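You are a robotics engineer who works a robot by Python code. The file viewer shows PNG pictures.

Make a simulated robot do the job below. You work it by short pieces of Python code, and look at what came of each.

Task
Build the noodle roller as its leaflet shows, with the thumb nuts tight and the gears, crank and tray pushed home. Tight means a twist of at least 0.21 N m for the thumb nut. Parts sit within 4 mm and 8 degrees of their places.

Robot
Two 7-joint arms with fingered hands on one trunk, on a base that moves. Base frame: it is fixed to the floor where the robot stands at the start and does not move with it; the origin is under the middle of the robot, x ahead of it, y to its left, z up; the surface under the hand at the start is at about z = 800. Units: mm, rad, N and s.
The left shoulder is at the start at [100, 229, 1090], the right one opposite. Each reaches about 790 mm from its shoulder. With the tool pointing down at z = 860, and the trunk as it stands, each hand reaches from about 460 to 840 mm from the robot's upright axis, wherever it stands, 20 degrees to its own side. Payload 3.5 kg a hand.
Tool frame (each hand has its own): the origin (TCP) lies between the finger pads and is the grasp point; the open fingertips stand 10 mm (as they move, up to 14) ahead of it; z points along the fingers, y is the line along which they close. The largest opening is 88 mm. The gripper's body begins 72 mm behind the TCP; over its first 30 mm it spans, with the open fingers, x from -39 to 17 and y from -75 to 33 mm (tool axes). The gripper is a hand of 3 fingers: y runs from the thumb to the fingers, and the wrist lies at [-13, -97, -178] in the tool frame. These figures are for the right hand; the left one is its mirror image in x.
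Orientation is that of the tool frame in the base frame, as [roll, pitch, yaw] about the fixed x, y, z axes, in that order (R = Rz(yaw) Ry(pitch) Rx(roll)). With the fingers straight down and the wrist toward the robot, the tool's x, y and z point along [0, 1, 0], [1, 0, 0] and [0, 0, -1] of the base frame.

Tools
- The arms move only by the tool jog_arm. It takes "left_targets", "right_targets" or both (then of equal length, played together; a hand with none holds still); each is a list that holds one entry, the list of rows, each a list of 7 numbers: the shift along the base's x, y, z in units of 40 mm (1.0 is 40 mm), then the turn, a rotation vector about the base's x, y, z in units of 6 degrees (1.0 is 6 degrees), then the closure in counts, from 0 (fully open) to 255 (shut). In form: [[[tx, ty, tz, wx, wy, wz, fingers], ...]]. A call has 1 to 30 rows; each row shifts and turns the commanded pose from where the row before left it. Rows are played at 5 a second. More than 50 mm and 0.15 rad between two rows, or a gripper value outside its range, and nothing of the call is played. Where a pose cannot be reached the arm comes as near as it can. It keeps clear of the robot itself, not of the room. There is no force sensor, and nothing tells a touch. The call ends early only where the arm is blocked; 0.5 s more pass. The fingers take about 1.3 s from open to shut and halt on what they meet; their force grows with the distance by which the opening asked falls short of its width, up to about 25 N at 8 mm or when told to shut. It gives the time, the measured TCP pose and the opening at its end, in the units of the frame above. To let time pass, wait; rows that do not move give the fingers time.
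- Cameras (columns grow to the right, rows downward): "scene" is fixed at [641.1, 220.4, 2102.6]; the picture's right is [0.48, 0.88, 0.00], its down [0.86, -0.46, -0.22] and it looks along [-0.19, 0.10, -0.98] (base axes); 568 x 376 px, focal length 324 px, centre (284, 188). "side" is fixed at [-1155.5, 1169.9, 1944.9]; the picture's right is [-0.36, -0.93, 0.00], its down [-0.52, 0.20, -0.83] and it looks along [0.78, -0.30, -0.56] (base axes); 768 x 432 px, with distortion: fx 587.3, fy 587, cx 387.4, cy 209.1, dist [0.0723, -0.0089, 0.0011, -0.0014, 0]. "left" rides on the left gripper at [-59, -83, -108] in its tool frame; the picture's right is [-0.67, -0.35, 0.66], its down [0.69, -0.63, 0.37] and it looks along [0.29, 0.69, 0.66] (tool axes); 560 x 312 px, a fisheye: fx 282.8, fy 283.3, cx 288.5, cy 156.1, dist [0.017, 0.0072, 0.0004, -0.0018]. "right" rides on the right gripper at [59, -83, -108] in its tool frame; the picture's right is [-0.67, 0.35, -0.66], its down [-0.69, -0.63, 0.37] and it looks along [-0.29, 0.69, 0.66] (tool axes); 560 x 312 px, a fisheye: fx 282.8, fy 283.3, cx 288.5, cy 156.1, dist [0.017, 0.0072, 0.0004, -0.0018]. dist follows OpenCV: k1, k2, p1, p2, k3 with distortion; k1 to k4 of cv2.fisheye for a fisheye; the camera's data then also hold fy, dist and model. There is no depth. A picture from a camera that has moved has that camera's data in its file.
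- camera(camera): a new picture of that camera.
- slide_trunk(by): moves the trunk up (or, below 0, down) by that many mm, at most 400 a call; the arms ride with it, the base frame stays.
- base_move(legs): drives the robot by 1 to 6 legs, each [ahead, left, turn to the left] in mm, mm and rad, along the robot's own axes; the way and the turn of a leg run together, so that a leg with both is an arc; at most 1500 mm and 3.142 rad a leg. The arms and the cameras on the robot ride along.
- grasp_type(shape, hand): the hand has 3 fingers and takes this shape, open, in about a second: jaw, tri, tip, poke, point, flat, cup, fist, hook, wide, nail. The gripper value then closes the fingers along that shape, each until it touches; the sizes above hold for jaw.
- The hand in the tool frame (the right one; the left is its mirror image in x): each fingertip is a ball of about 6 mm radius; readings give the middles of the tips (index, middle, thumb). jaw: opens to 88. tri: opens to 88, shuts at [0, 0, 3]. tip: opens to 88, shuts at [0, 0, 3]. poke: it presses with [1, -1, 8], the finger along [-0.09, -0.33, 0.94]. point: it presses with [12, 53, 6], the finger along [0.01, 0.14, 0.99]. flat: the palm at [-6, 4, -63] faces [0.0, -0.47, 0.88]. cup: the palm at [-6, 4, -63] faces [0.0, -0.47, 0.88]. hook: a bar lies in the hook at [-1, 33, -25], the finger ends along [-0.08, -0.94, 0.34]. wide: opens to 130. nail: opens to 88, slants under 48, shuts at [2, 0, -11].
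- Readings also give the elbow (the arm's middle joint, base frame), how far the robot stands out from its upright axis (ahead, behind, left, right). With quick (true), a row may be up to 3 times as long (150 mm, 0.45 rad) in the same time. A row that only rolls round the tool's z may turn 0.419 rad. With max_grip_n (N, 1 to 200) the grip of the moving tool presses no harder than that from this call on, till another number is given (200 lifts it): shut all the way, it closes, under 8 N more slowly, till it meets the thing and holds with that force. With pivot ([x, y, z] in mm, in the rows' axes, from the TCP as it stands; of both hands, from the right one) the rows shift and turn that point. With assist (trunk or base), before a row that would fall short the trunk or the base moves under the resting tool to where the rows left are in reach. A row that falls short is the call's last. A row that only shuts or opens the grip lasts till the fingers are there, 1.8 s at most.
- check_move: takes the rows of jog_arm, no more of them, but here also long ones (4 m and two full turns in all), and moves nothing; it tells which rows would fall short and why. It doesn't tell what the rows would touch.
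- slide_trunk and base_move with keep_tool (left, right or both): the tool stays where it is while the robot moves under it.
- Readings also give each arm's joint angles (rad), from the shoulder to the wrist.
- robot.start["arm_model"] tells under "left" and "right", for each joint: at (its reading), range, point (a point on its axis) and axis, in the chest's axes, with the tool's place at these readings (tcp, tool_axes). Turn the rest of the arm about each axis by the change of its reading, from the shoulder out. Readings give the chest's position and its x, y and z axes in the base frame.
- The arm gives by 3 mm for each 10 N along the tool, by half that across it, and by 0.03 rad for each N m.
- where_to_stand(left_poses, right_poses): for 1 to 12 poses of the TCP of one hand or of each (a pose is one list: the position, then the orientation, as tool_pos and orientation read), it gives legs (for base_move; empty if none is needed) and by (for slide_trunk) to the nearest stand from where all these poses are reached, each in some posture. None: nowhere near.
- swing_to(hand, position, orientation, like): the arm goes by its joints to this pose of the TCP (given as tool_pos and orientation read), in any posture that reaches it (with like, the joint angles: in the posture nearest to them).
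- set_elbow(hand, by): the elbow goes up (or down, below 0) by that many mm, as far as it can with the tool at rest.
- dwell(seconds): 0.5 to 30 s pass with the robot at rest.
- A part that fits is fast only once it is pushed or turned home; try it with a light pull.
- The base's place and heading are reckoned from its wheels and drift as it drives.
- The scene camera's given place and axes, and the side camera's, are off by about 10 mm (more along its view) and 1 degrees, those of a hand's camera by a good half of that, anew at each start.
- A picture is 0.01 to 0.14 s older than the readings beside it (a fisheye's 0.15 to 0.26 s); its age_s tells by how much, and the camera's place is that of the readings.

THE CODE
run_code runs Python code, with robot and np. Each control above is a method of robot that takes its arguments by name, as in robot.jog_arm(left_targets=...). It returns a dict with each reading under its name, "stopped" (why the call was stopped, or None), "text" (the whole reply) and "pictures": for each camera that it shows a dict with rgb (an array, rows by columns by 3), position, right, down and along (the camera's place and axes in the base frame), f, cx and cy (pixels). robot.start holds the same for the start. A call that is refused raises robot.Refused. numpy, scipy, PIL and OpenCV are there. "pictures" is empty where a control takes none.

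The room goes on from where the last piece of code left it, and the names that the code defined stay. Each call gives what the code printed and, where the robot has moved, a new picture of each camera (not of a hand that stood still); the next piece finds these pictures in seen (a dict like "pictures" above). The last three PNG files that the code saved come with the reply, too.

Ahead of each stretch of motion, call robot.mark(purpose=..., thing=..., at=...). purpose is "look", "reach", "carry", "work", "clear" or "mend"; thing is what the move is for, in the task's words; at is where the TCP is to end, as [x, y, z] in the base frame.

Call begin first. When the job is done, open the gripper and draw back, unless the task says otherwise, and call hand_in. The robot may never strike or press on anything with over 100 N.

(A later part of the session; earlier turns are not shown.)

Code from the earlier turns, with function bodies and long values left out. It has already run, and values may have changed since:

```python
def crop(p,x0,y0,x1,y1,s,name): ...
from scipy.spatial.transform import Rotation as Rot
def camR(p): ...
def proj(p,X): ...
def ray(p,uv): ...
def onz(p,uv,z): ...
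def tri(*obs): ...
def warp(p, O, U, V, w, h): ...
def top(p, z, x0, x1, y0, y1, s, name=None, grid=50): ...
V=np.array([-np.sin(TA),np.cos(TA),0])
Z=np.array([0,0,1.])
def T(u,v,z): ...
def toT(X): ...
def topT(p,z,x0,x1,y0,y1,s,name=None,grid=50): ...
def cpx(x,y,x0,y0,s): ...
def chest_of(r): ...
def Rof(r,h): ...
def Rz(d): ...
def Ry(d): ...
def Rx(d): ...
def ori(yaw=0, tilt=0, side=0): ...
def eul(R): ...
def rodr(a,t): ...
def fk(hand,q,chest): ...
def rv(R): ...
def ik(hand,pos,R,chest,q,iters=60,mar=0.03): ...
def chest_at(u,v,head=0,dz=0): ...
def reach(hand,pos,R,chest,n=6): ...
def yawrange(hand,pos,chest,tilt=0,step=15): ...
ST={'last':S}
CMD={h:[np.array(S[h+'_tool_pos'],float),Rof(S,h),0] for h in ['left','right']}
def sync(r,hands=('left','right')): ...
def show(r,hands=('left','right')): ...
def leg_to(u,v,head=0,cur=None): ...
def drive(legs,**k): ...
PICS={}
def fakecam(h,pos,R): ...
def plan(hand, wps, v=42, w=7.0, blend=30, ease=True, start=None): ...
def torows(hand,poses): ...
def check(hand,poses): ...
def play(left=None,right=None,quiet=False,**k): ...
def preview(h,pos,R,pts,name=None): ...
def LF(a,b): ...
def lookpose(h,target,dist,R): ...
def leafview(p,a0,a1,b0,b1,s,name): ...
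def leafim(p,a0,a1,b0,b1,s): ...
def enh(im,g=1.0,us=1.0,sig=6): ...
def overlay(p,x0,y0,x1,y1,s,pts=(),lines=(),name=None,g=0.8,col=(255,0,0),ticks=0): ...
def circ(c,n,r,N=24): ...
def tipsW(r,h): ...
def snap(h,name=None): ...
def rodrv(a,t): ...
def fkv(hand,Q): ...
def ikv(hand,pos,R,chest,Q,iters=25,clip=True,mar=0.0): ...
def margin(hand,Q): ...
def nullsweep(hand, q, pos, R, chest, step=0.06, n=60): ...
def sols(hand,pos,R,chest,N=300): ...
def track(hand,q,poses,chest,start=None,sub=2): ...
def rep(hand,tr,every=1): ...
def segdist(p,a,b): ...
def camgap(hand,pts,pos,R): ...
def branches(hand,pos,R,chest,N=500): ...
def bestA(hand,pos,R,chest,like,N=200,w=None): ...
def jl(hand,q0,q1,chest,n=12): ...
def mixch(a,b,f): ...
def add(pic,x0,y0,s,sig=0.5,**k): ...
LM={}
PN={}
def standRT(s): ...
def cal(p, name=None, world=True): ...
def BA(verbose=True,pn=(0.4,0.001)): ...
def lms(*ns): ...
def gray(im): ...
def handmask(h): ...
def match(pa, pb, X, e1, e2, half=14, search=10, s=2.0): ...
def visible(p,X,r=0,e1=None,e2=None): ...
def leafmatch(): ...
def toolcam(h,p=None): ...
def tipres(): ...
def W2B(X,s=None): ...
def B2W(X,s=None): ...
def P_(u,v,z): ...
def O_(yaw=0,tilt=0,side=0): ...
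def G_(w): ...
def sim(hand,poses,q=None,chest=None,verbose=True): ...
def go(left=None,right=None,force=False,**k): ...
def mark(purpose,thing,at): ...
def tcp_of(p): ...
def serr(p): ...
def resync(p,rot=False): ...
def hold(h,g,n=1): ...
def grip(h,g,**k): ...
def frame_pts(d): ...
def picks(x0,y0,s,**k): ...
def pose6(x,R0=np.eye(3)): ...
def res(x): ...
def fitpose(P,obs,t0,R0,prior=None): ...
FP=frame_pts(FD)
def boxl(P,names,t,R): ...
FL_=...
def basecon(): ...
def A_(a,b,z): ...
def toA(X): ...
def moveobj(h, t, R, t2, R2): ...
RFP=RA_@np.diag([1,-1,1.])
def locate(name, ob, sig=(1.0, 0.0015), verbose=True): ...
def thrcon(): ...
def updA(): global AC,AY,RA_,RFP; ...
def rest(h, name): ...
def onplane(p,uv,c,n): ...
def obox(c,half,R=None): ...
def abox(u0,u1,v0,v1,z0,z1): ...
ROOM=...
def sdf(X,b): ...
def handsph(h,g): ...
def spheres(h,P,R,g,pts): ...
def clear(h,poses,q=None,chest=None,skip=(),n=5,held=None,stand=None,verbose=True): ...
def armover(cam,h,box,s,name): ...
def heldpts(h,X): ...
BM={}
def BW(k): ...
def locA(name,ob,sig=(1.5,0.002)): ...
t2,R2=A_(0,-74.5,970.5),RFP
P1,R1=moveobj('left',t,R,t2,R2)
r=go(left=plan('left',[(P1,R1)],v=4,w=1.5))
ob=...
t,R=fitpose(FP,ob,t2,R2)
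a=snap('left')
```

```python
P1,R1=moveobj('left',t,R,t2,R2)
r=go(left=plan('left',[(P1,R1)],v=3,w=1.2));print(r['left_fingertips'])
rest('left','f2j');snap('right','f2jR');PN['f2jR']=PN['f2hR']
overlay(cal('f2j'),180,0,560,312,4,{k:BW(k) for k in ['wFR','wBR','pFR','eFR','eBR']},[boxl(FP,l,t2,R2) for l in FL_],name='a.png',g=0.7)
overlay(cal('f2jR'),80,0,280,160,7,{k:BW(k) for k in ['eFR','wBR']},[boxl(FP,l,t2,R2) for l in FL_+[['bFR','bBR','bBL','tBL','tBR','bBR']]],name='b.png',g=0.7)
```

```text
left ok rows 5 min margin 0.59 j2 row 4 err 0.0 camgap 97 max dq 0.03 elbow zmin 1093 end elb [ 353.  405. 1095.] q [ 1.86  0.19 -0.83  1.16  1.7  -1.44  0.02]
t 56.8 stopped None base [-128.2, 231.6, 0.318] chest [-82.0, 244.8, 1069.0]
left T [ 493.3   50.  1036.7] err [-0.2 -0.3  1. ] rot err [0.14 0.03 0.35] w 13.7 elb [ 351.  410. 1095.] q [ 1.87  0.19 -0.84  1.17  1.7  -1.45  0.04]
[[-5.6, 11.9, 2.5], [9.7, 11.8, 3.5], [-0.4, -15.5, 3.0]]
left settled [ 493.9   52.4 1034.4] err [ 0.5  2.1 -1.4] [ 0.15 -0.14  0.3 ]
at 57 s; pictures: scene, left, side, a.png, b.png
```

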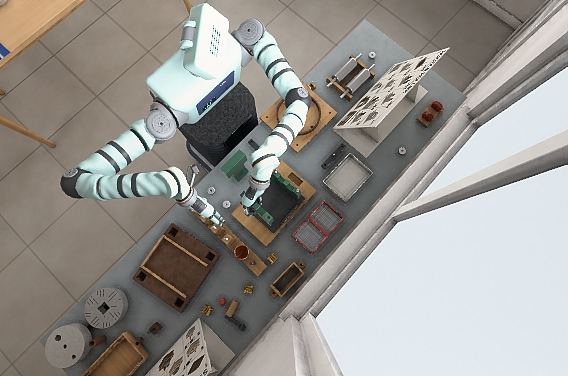

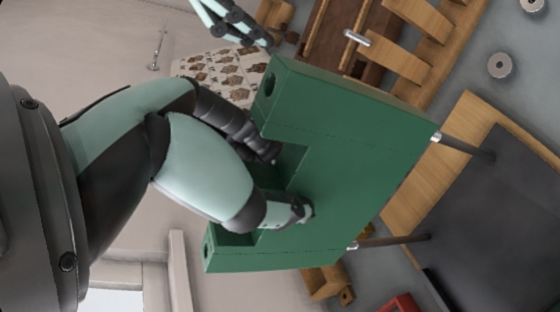

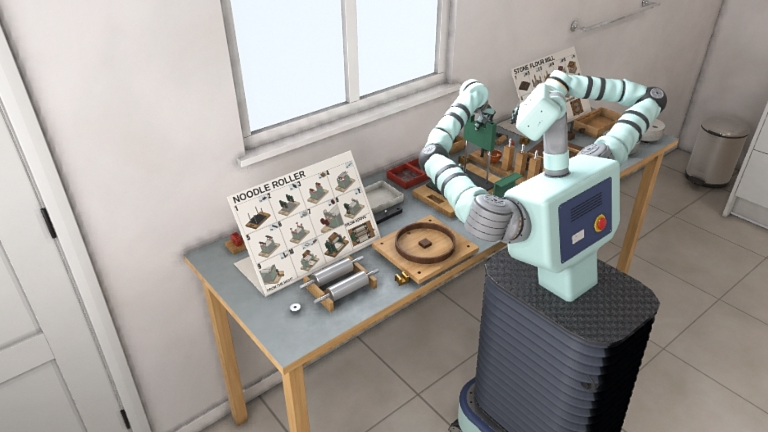

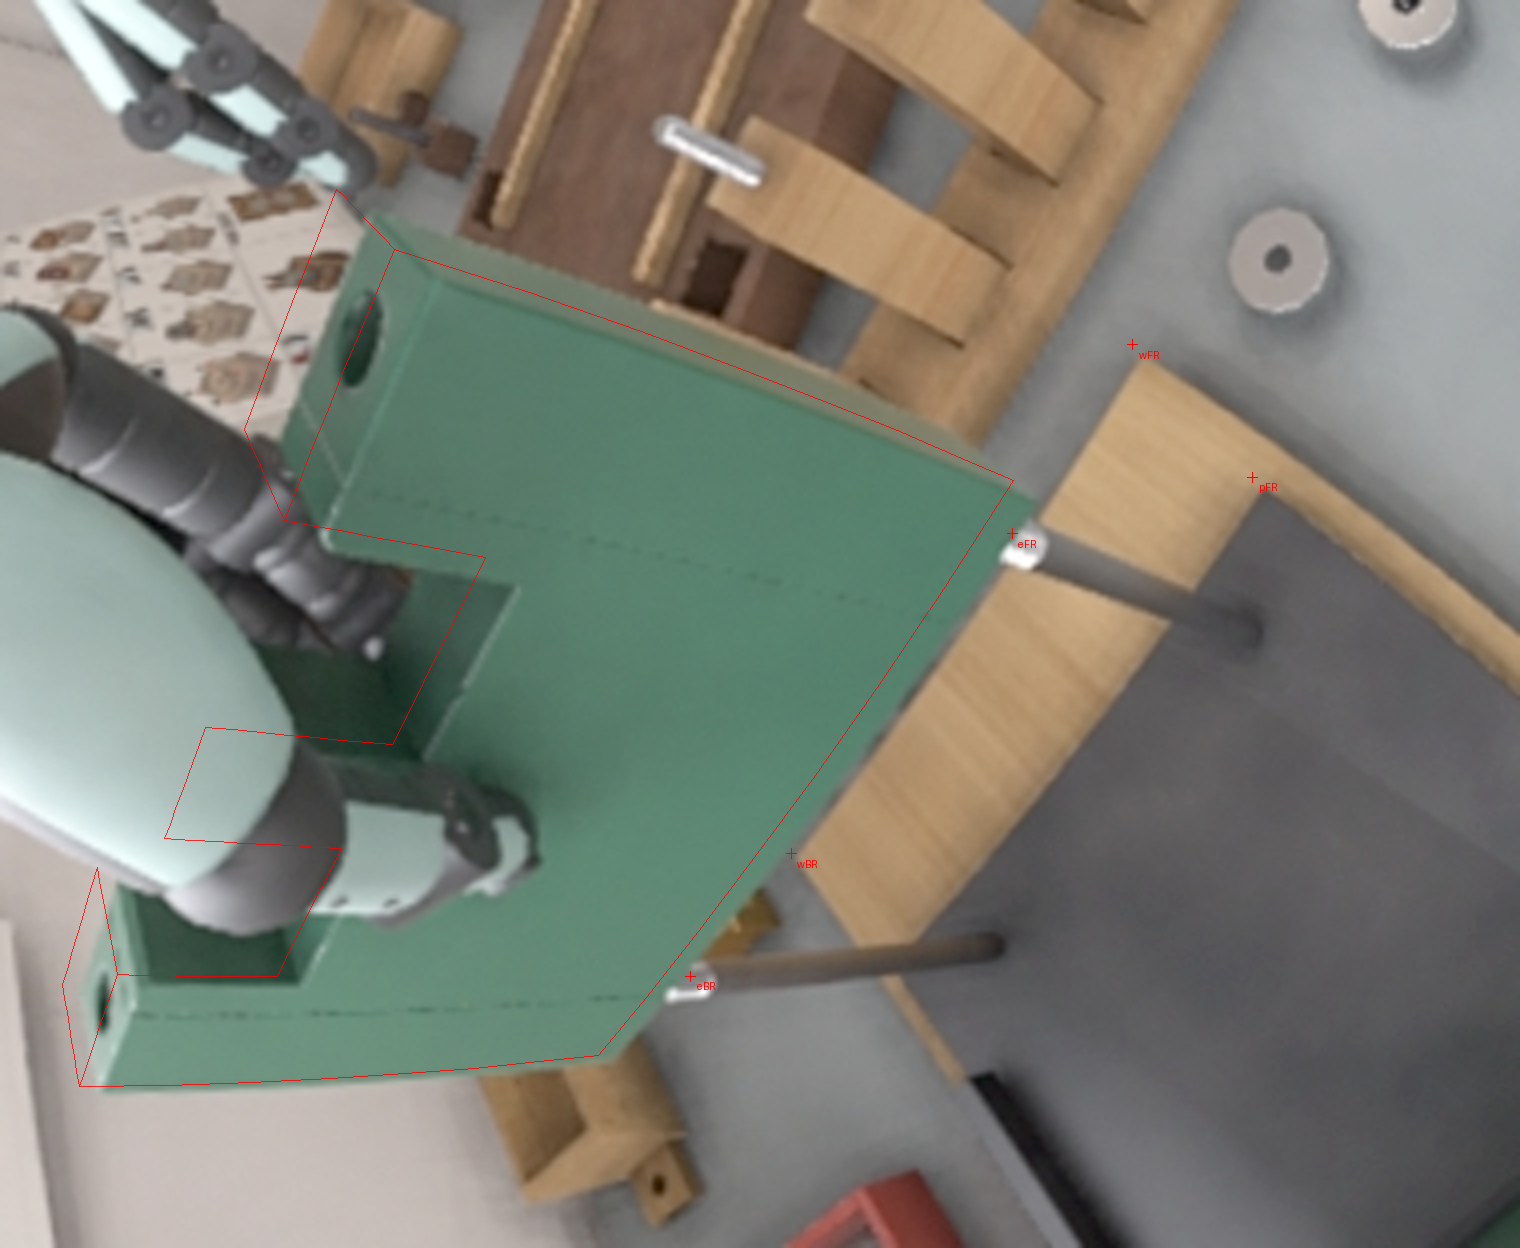

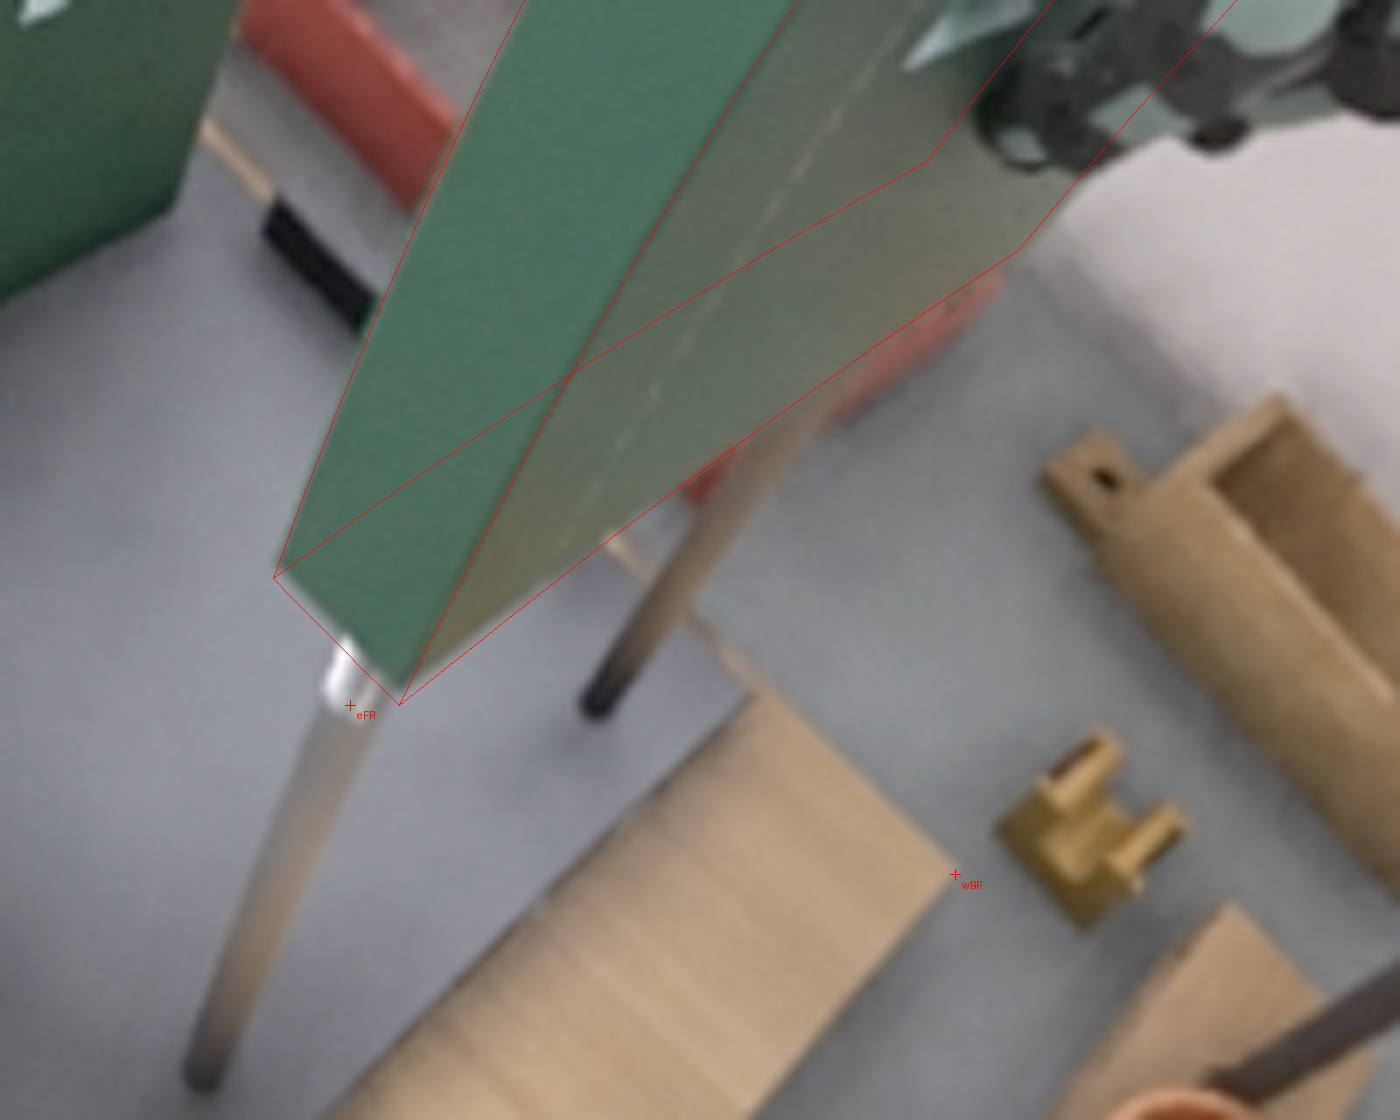

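```python
locA('f2j',picks(180,0,4,wFR=(1143,353),wBR=(794,858),eFR=(1027,547),eBR=(700,979),bFR=(1245,630),bBR=(993,945),pFR=(1264,488)),sig=(2,0.002))
locA('f2jR',picks(80,0,7,eFR=(352,696),wBR=(958,868),bFR=(203,1080),bBR=(597,709),pBR=(757,691)))
ob={'f2j':picks(180,0,4,tFR=(434,278),tBR=(375,212),hR=(358,339),tiFR=(323,544),soFR=(521,585),siFR=(424,761),bFR=(1038,500),bFL=(614,1061),tFL=(101,1091),soFL=(301,984),tiFL=(144,981)),'f2jR':picks(80,0,7,bFR=(274,568),bBR=(401,692))}
t,R=fitpose(FP,ob,t2,R2);print({k:toA(R@FP[k]+t).round(1) for k in['hbR','hbL','hR','hL']})
```

```text
locate f2j [-0.6 -1.6  3.1] [ 0.04 -0.15 -0.27] rms px 0.63
locate f2jR [-0.1  0.8 -0.6] [-0.   -0.12  0.06] rms px 0.37
rms 0.51 max 1.38 t [494.8  52.6 969.3] sd [0.2 0.2 0.2] [0.21 0.09 0.15]
[[ 1.     0.007  0.002]
 [ 0.007 -1.    -0.006]
 [-0.002 -0.006  1.   ]]
{'hbR': array([-53.5, -73.7, 969.4]), 'hbL': array([ 54.3, -74.5, 969.2]), 'hR': array([ -53.3,  -74.3, 1068.4]), 'hL': array([  54.5,  -75. , 1068.2])}
at 57 s; pictures: none, as the robot has not moved
```

```python
P1,R1=moveobj('left',t,R,A_(0,-74.5,967),RFP)
ps=[(P1,R1,255)]+plan('left',[(P1-Z*14,R1)],v=3.5,start=[P1,R1,255],ease=False)
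r=go(left=ps);print(r['left_fingertips'])
rest('left','f2k');snap('right','f2kR');PN['f2kR']=PN['f2jR']
t2=A_(0,-74.5,953)
overlay(cal('f2kR'),80,0,280,160,7,{k:BW(k) for k in ['eFR','wBR']},[boxl(FP,l,t2,R2) for l in FL_+[['bFR','bBR','bBL','tBL','tBR','bBR']]],name='b.png',g=0.7)
```

```text
left ok rows 5 min margin 0.59 j2 row 4 err 0.0 camgap 98 max dq 0.02 elbow zmin 1083 end elb [ 354.  409. 1083.] q [ 1.83  0.19 -0.85  1.19  1.66 -1.41  0.03]
t 58.1 stopped None base [-128.2, 231.6, 0.318] chest [-81.9, 244.9, 1069.0]
left T [ 492.5   51.  1020.9] err [-0.4  0.8  1.4] rot err [ 0.26 -0.13 -0.02] w 13.7 elb [ 356.  414. 1086.] q [ 1.83  0.2  -0.85  1.21  1.66 -1.42  0.05]
[[-5.6, 11.9, 2.5], [9.7, 11.8, 3.5], [-0.4, -15.5, 3.0]]
left settled [ 493.3   51.3 1020.6] err [0.4 1.1 1.2] [ 0.15 -0.21 -0.1 ]
at 58 s; pictures: scene, left, side, b.png
```

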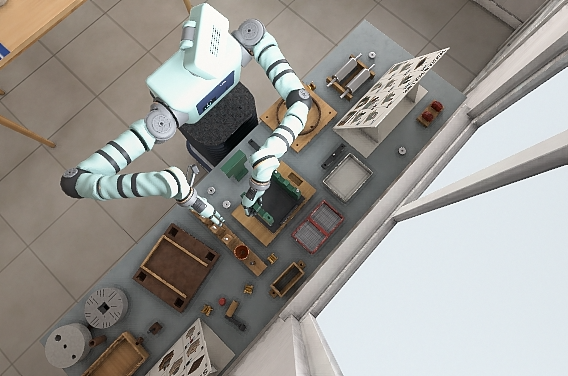

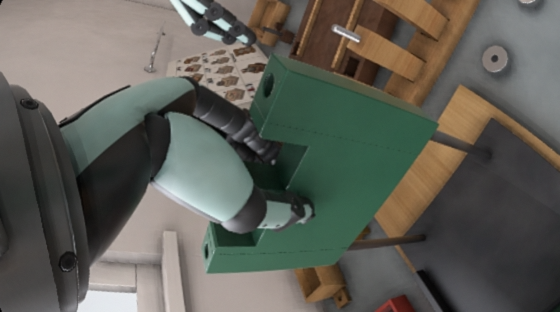

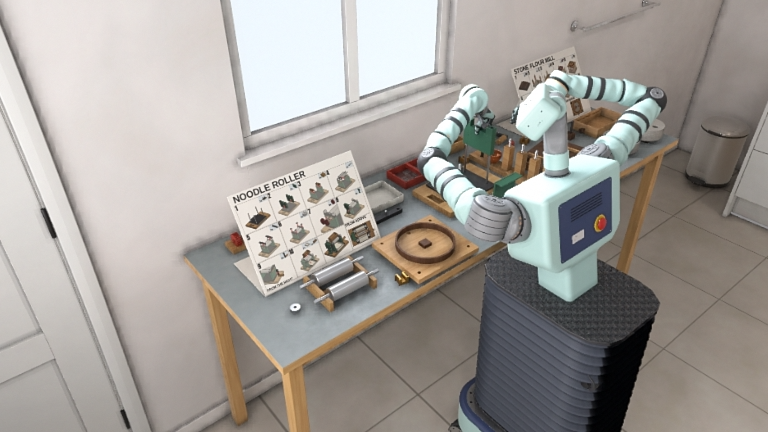

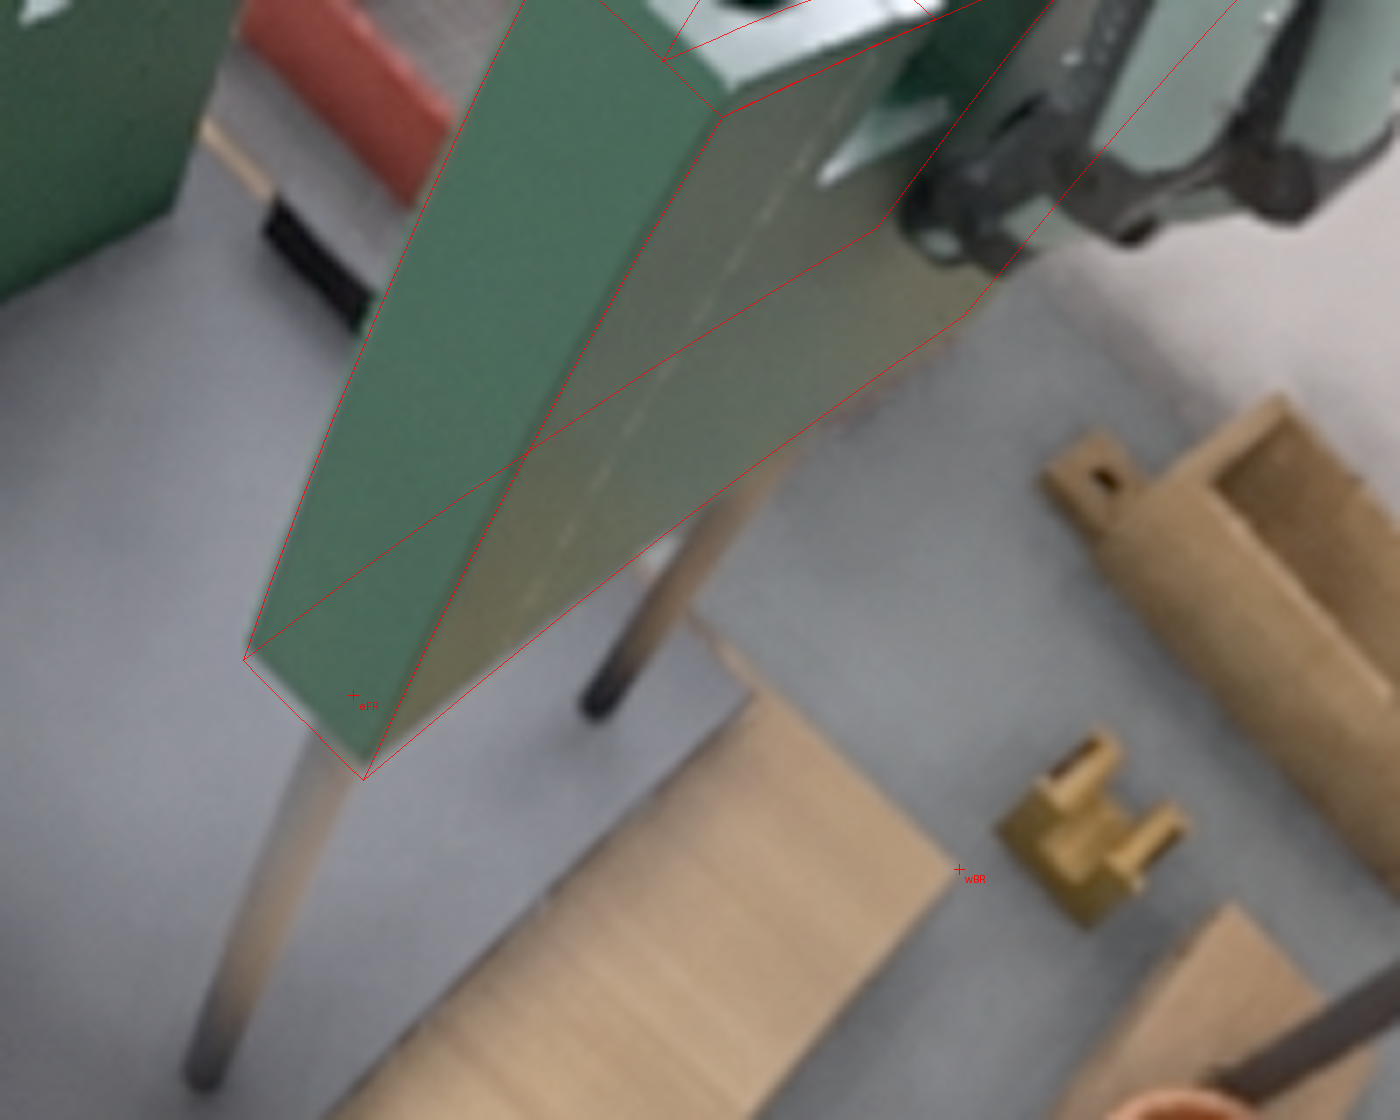

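```python
P1,R1=CMD['left'][:2]
ps=plan('left',[(P1-Z*115,R1)],v=18)+plan('left',[(P1-Z*123.5,R1)],v=4.5,start=[P1-Z*115,R1,255],ease=False)
o=clear('left',ps);assert o[0][1][0]>2
r=go(left=ps);print(r['left_fingertips'])
rest('left','f2l');snap('right','f2lR');PN['f2lR']=PN['f2jR']
t2=A_(0,-74.5,832)
overlay(cal('f2lR'),0,0,320,220,5,{k:BW(k) for k in ['eFR','wBR','pFR']},[boxl(FP,l,t2,R2) for l in FL_+[['bFR','bBR','bBL','tBL','tBR','bBR']]],name='b.png',g=0.7)
```

```text
clear: [('rod-54-74', (2, 'palm', 9)), ('rod54-74', (36, 'fing', 3)), ('rod-5474', (39, 'fore', 9)), ('frameL', (46, 'cam', 9)), ('wood', (53, 'fing', 9))]
Traceback (most recent call last):
  File "code60", line 4, in <module>
    o=clear('left',ps);assert o[0][1][0]>2
                              ^^^^^^^^^^^^
AssertionError
at 58 s; pictures: none, as the robot has not moved
```

```python
R3=Rot.from_rotvec(V*np.radians(9)).as_matrix()@R1
ps=plan('left',[(P1-Z*45,R1),(P1-Z*105,R3),(P1-Z*115,R3)],v=16,blend=5)+plan('left',[(P1-Z*123.5,R3)],v=4.5,start=[P1-Z*115,R3,255],ease=False)
o=clear('left',ps);assert o[0][1][0]>6
r=go(left=ps);print(r['left_fingertips'])
rest('left','f2l');snap('right','f2lR');PN['f2lR']=PN['f2jR']
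t2=A_(0,-74.5,832)
overlay(cal('f2lR'),0,0,320,220,5,{k:BW(k) for k in ['eFR','wBR','pFR']},[boxl(FP,l,t2,R2) for l in FL_+[['bFR','bBR','bBL','tBL','tBR','bBR']]],name='b.png',g=0.7)
```

```text
clear: [('rod-54-74', (16, 'palm', 10)), ('rod54-74', (34, 'palm', 10)), ('rod-5474', (40, 'cam', 10)), ('frameL', (51, 'cam', 10)), ('wood', (53, 'fing', 10))]
left ok rows 11 min margin 0.53 j2 row 10 err 0.0 camgap 98 max dq 0.03 elbow zmin 1012 end elb [ 347.  409. 1012.] q [ 1.61  0.12 -0.91  1.12  1.61 -1.28 -0.09]
t 60.8 stopped None base [-128.2, 231.6, 0.318] chest [-83.1, 245.4, 1070.6]
left T [492.1  50.5 901.2] err [-0.9  0.3  5.2] rot err [-0.16 -0.2   0.08] w 14.7 elb [ 347.  410. 1013.] q [ 1.62  0.13 -0.9   1.13  1.61 -1.29 -0.07]
[[-5.6, 11.9, 2.5], [9.7, 11.8, 3.5], [2.0, -15.7, 1.4]]
left settled [492.2  49.9 901.5] err [-0.7 -0.3  5.5] [-0.27 -0.18 -0.05]
at 61 s; pictures: scene, left, side, b.png
```

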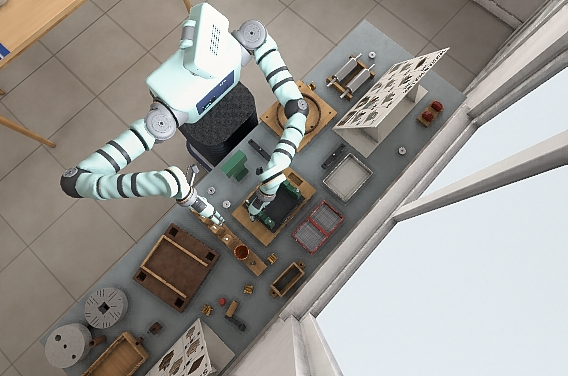

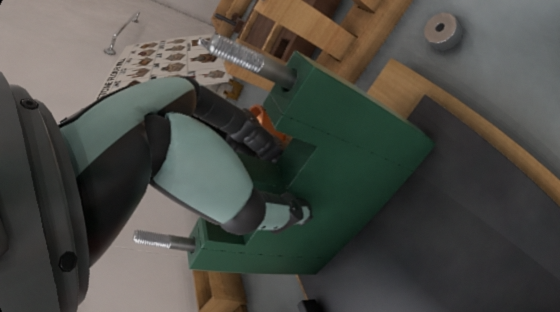

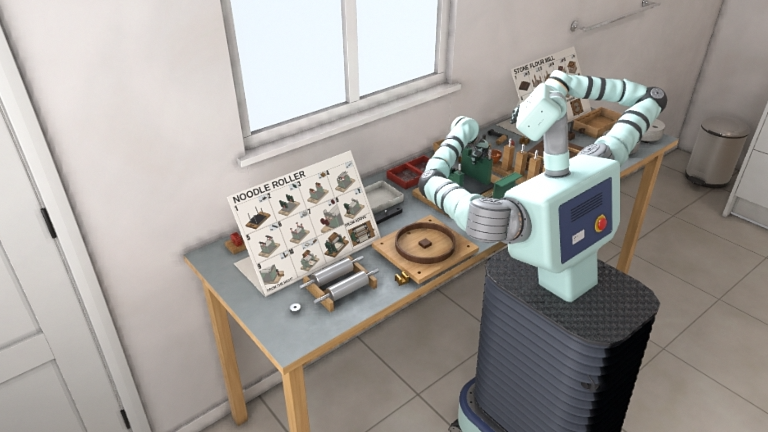

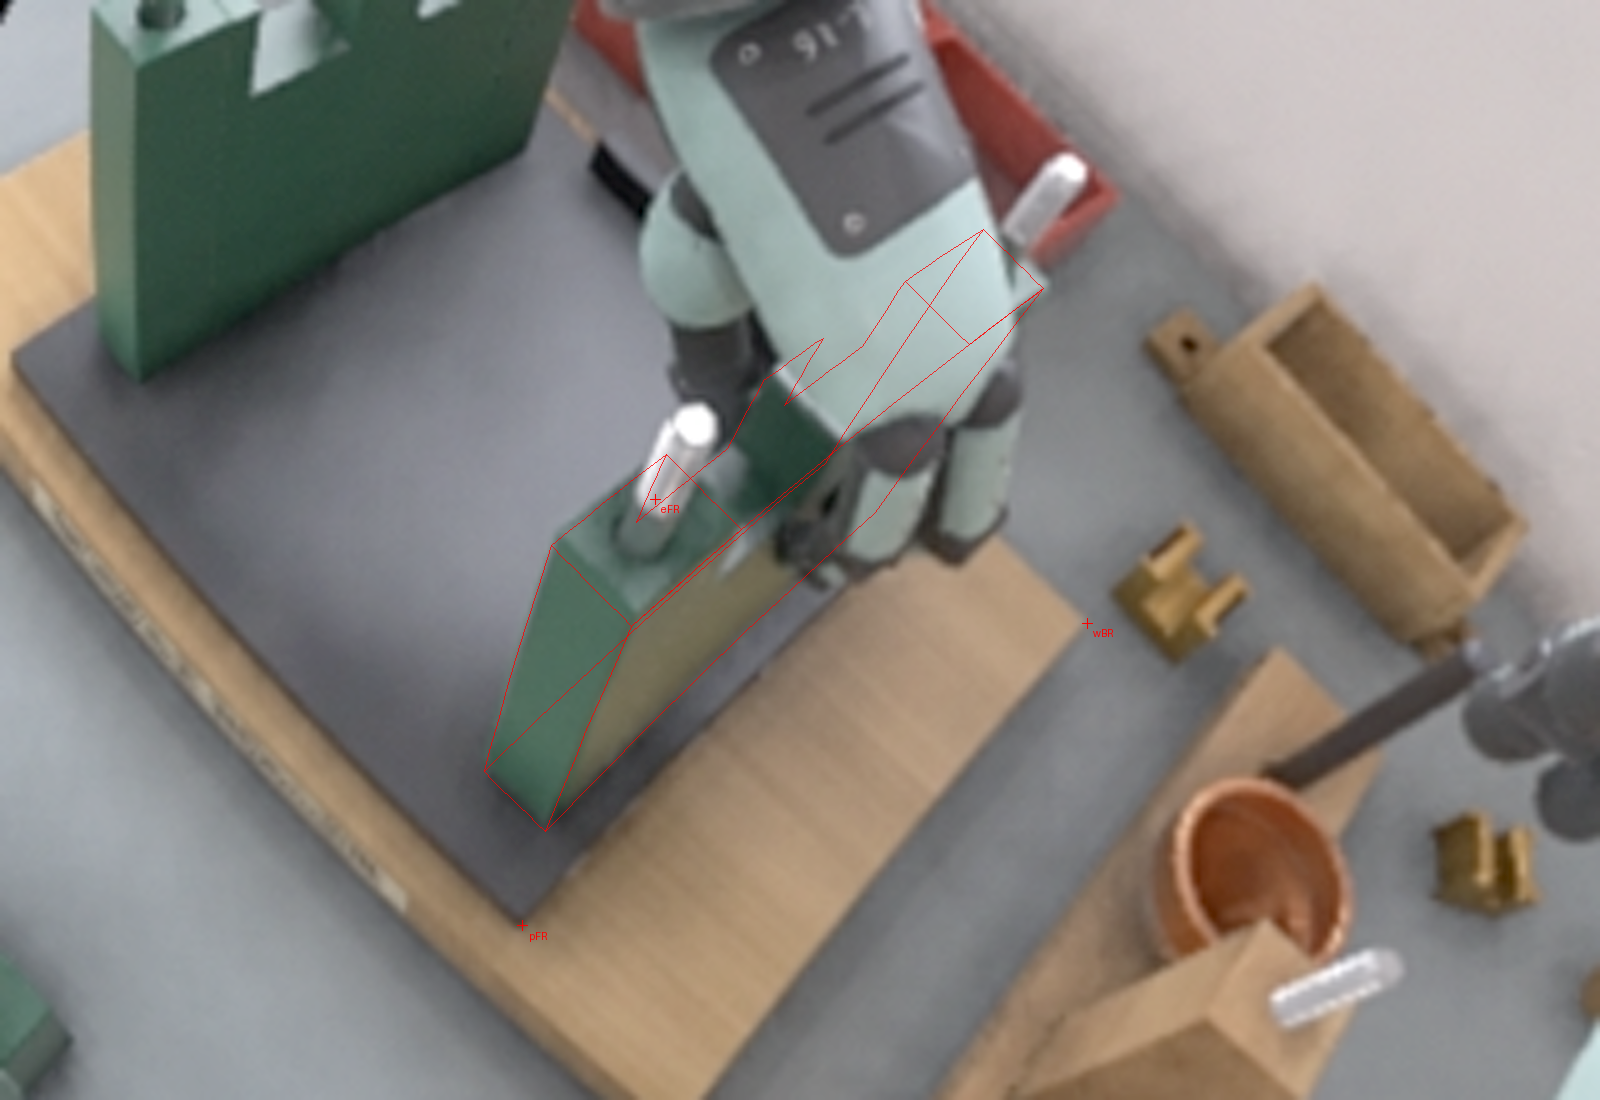

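```python
ROOM['frameR']=obox(A_(0,-74.5,882),[65,10,50])
ch=chest_of(ST['last'])
for yaw in [-30,0,30,60,90,120]:
    print('yaw',yaw)
    for k,(q,m,j,e,c) in sorted(branches('right',T(493,52,960),ori(yaw),ch).items()): print('   ',k,q.round(2),round(m,2),j,toT(e).round(0),round(c))
ps=plan('right',[(P_(493,52,1000),O_(90))]);rep('right',track('right',ST['last']['right_joint angles'],ps,ch),2)
sc_=dict(robot.camera(camera='scene')['pictures']['scene']);sc_['cam']='scene';PICS['sc2']=sc_
topT(cal('sc2'),815,520,800,-400,60,3.5,'a.png',20);topT(cal('sc2'),815,180,440,540,960,3.5,'b.png',20)
overlay(cal('hiR'),160,140,290,270,10,name='c.png',g=0.7)
```

```text
yaw -30
    (-1, -1, 1) [ 1.22 -0.4   0.49  2.02 -0.   -2.47  0.86] 0.0 2 [256. 179. 907.] 83
    (-1, 1, -1) [ 2.18  1.21 -1.79  2.05 -2.38  1.67 -1.81] 0.47 4 [ 266. -152. 1213.] 100
    (1, -1, 1) [ 1.5   1.1  -0.92  2.04  1.89 -2.37  2.51] 0.48 4 [ 291. -168. 1077.] 100
    (1, 1, -1) [ 1.32  0.95 -0.66  2.03  2.78  2.76 -2.86] 0.09 5 [ 298. -152. 1023.] 100
    (1, 1, 1) [ 1.15 -0.27  0.35  2.02  1.1   2.75  1.94] 0.11 6 [266. 144. 891.] 83
yaw 0
    (-1, 1, -1) [ 2.34  1.33 -2.03  2.09 -2.16  1.1  -2.09] 0.42 4 [ 229. -175. 1232.] 100
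    (1, -1, 1) [ 1.11  0.93 -0.38  2.07  1.71 -2.29  1.73] 0.44 4 [ 273. -167.  980.] 100
    (1, 1, 1) [ 1.04  0.66 -0.16  2.06  2.62  2.71  2.65] 0.15 6 [ 282. -114.  923.] 100
yaw 30
    (-1, 1, -1) [ 2.53  1.33 -2.36  2.   -1.56  0.57 -2.8 ] 0.2 7 [ 211. -172. 1256.] 100
    (-1, 1, 1) [ 1.03  0.94 -0.24  1.98 -2.66  1.98  2.82] 0.18 7 [ 258. -178.  968.] 100
    (1, -1, 1) [ 0.99  0.73 -0.07  1.98  1.82 -2.3   1.06] 0.54 4 [ 270. -135.  925.] 96
    (1, 1, 1) [1.   0.51 0.09 1.98 2.81 2.66 2.09] 0.05 5 [280. -82. 896.] 87
yaw 60
    (-1, 1, 1) [ 1.1   1.05 -0.36  1.79 -2.14  1.76  2.36] 0.64 7 [ 256. -193. 1001.] 92
    (1, -1, -1) [ 1.57  1.4  -1.14  1.81  2.24 -1.16 -0.  ] 0.62 5 [ 233. -219. 1122.] 100
    (1, -1, 1) [ 1.04  0.83 -0.12  1.79  2.09 -2.1   0.45] 0.73 4 [ 270. -155.  952.] 83
yaw 90
    (-1, -1, -1) [ 2.49  1.07 -2.57  1.55 -2.82 -1.11 -1.36] 0.0 3 [ 257. -114. 1264.] 98
    (-1, 1, 1) [ 1.27  1.06 -0.56  1.55 -1.86  1.88  1.71] 0.96 4 [ 276. -181. 1031.] 70
    (1, -1, -1) [ 1.19  0.93 -0.34  1.54  2.45 -2.11 -0.07] 0.41 5 [ 284. -161.  996.] 60
yaw 120
    (-1, -1, -1) [ 2.34  0.97 -2.42  1.3  -2.74 -1.61 -1.51] 0.12 5 [ 291.  -92. 1237.] 93
    (-1, 1, 1) [ 1.88  1.13 -1.56  1.32 -1.21  1.81  0.98] 1.01 3 [ 294. -151. 1151.] 75
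0 elb [  88. -260. 1175.] q [ 1.3   1.92 -0.64  2.26 -1.92  1.43 -2.74] mar [0.25 4.  ] e 0.0
2 elb [ 108. -261. 1163.] q [ 1.29  1.85 -0.65  2.19 -1.82  1.34 -2.97] mar [0.03 7.  ] e 0.0
4 elb [ 135. -260. 1147.] q [ 1.29  1.74 -0.67  2.1  -1.73  1.31 -3.25] mar [-0.25  7.  ] e 0.0
6 elb [ 166. -253. 1129.] q [ 1.31  1.62 -0.69  2.   -1.65  1.35 -3.54] mar [-0.54  7.  ] e 0.0
8 elb [ 199. -241. 1113.] q [ 1.36  1.49 -0.73  1.87 -1.6   1.44 -3.85] mar [-0.85  7.  ] e 0.0
10 elb [ 232. -222. 1102.] q [ 1.42  1.37 -0.79  1.73 -1.57  1.55 -4.16] mar [-1.16  7.  ] e 0.0
12 elb [ 264. -196. 1098.] q [ 1.5   1.24 -0.86  1.56 -1.56  1.69 -4.47] mar [-1.47  7.  ] e 0.0
13 elb [ 271. -190. 1098.] q [ 1.52  1.21 -0.88  1.52 -1.56  1.73 -4.55] mar [-1.54  7.  ] e 0.1
at 61 s; pictures: a.png, b.png, c.png
```

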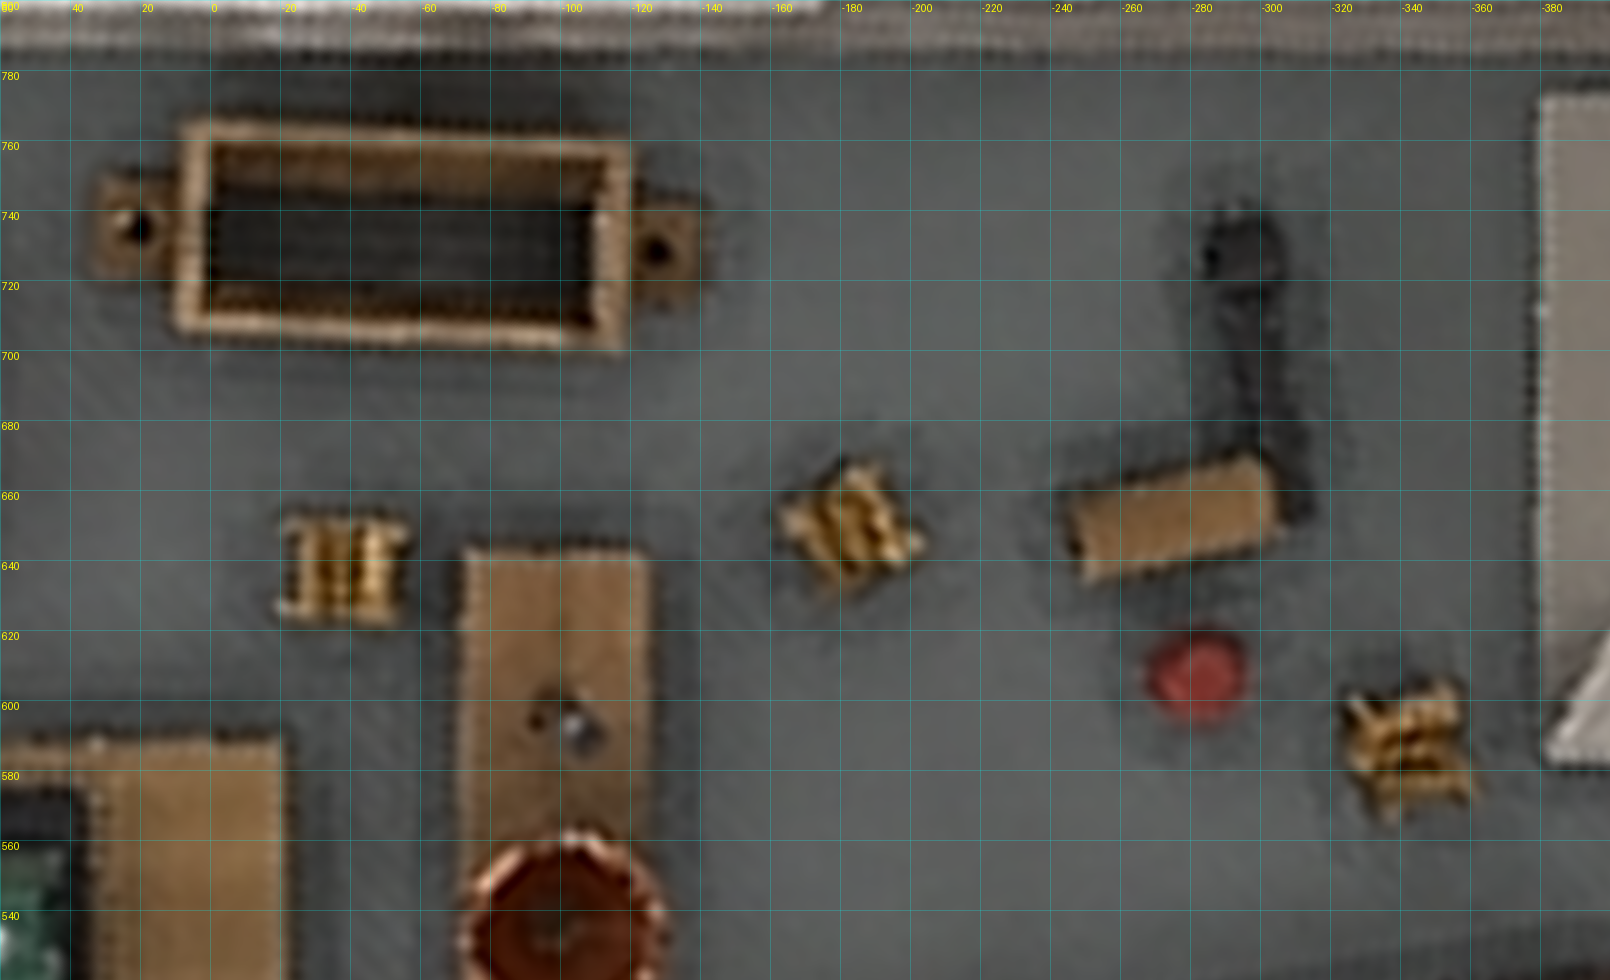

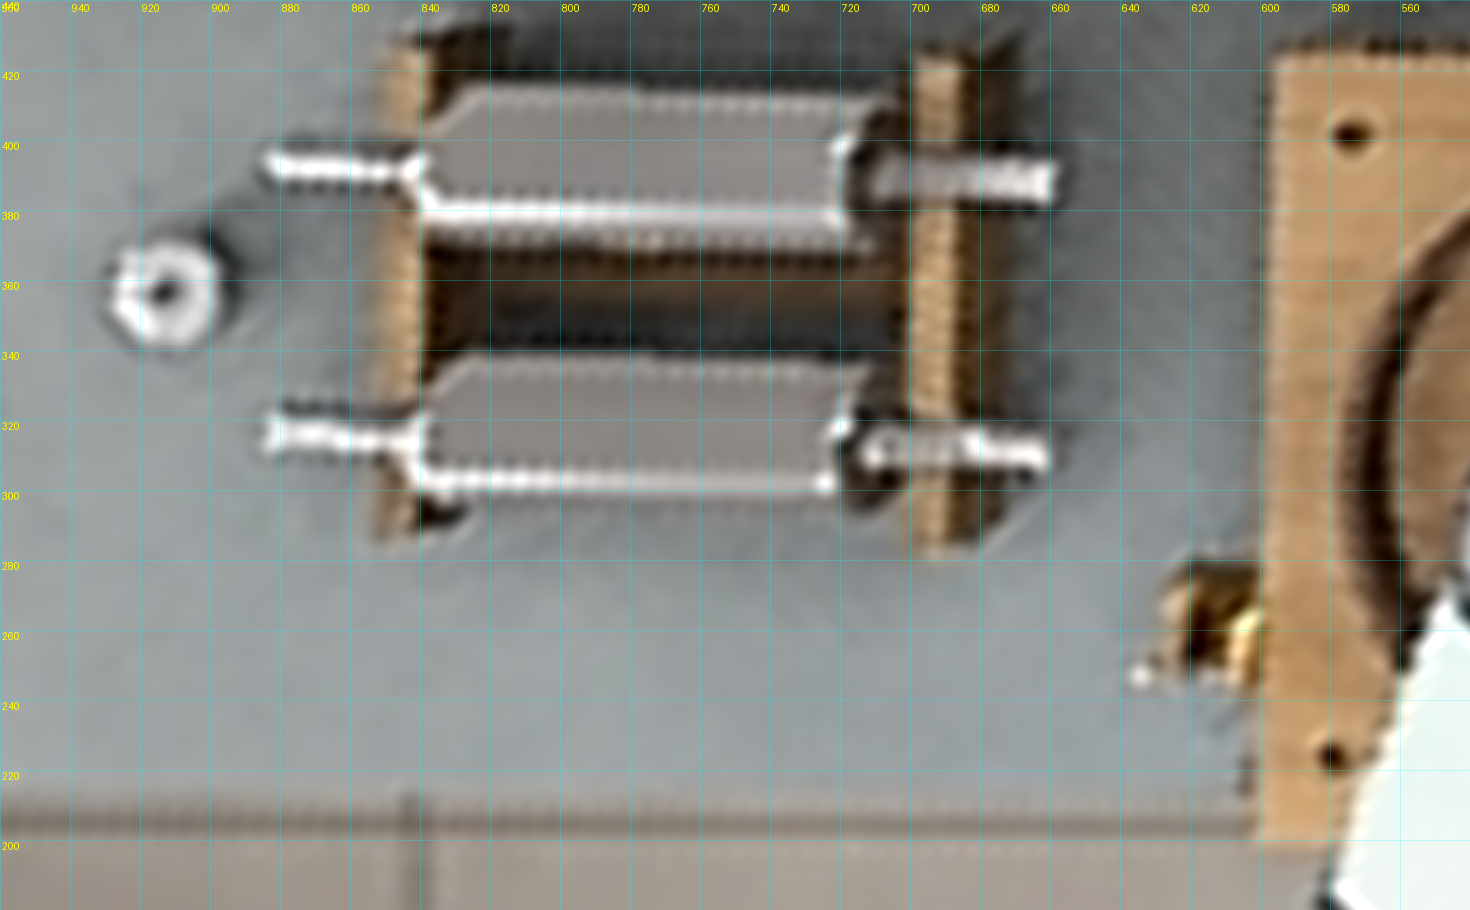

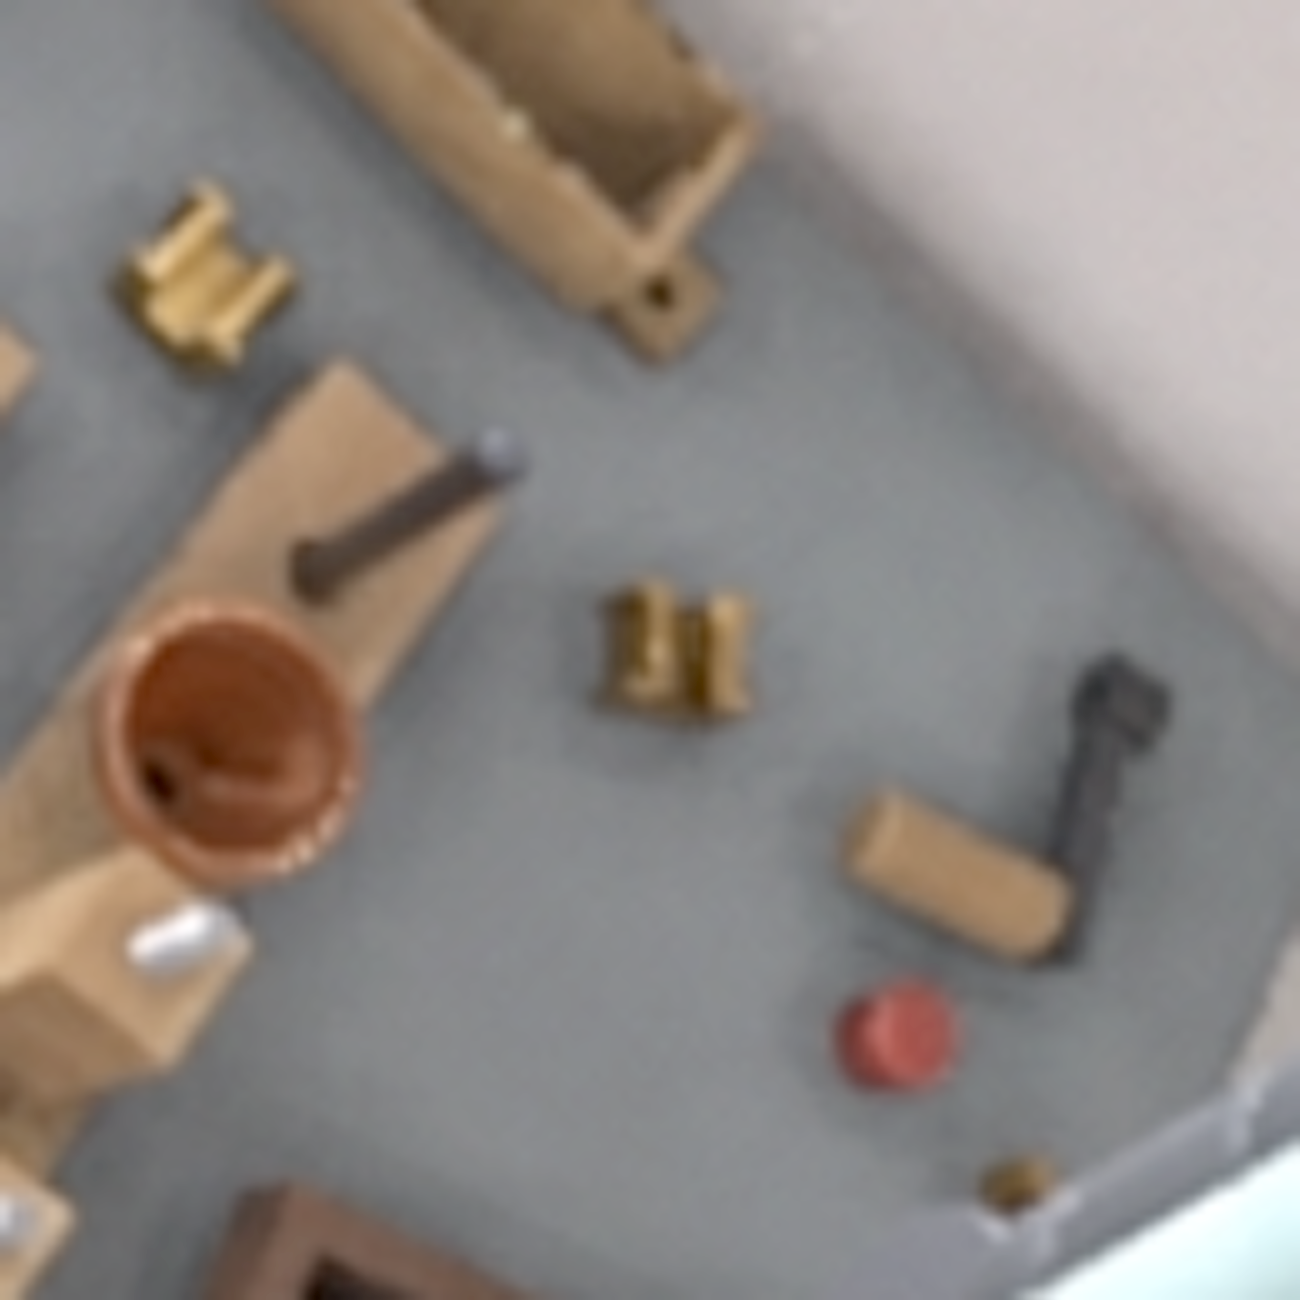

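```python
for nm,a,b in [('post1',(1385,970),(905,1165)),('post2',(1250,1230),(805,1308)),('post3',(1080,1535),(705,1463)),('pin',(1470,660),(1048,928)),('bowl',(1265,885),(918,1070)),('post1 wood',(1207,1023),(872,1158)),('rack corner',(1280,650),(972,880))]:
    X,e=tri((cal('r1'),cpx(*a,0,0,5)),(cal('hiR'),cpx(*b,0,0,5)));print(nm,toT(X).round(0),e)
# average several stills for a cleaner look at the blocks
def avg(h,n=4):
    ps_=[snap(h) for i in range(n)];p=dict(ps_[0]);p['rgb']=np.mean([q['rgb'] for q in ps_],0).round().astype(np.uint8);return p
PICS['r2']=avg('right');PN['r2']=PN['f2jR']
overlay(cal('r2'),210,95,320,195,12,name='a.png',g=0.7,ticks=10)
overlay(cal('s1left'),465,75,515,125,20,name='b.png',g=0.7,ticks=10)
overlay(cal('f1l'),205,40,265,90,18,name='c.png',g=0.7,ticks=10)
```

```text
post1 [472. -97. 950.] [0.2, 0.2]
post2 [413. -97. 949.] [0.8, 0.8]
post3 [355. -98. 945.] [0.2, 0.2]
pin [600. -98. 911.] [0.7, 0.7]
bowl [541. -99. 856.] [0.1, 0.1]
post1 wood [ 500. -106.  850.] [1.1, 1.1]
rack corner [647. -74. 817.] [0.4, 0.4]
at 61 s; pictures: a.png, b.png, c.png
```

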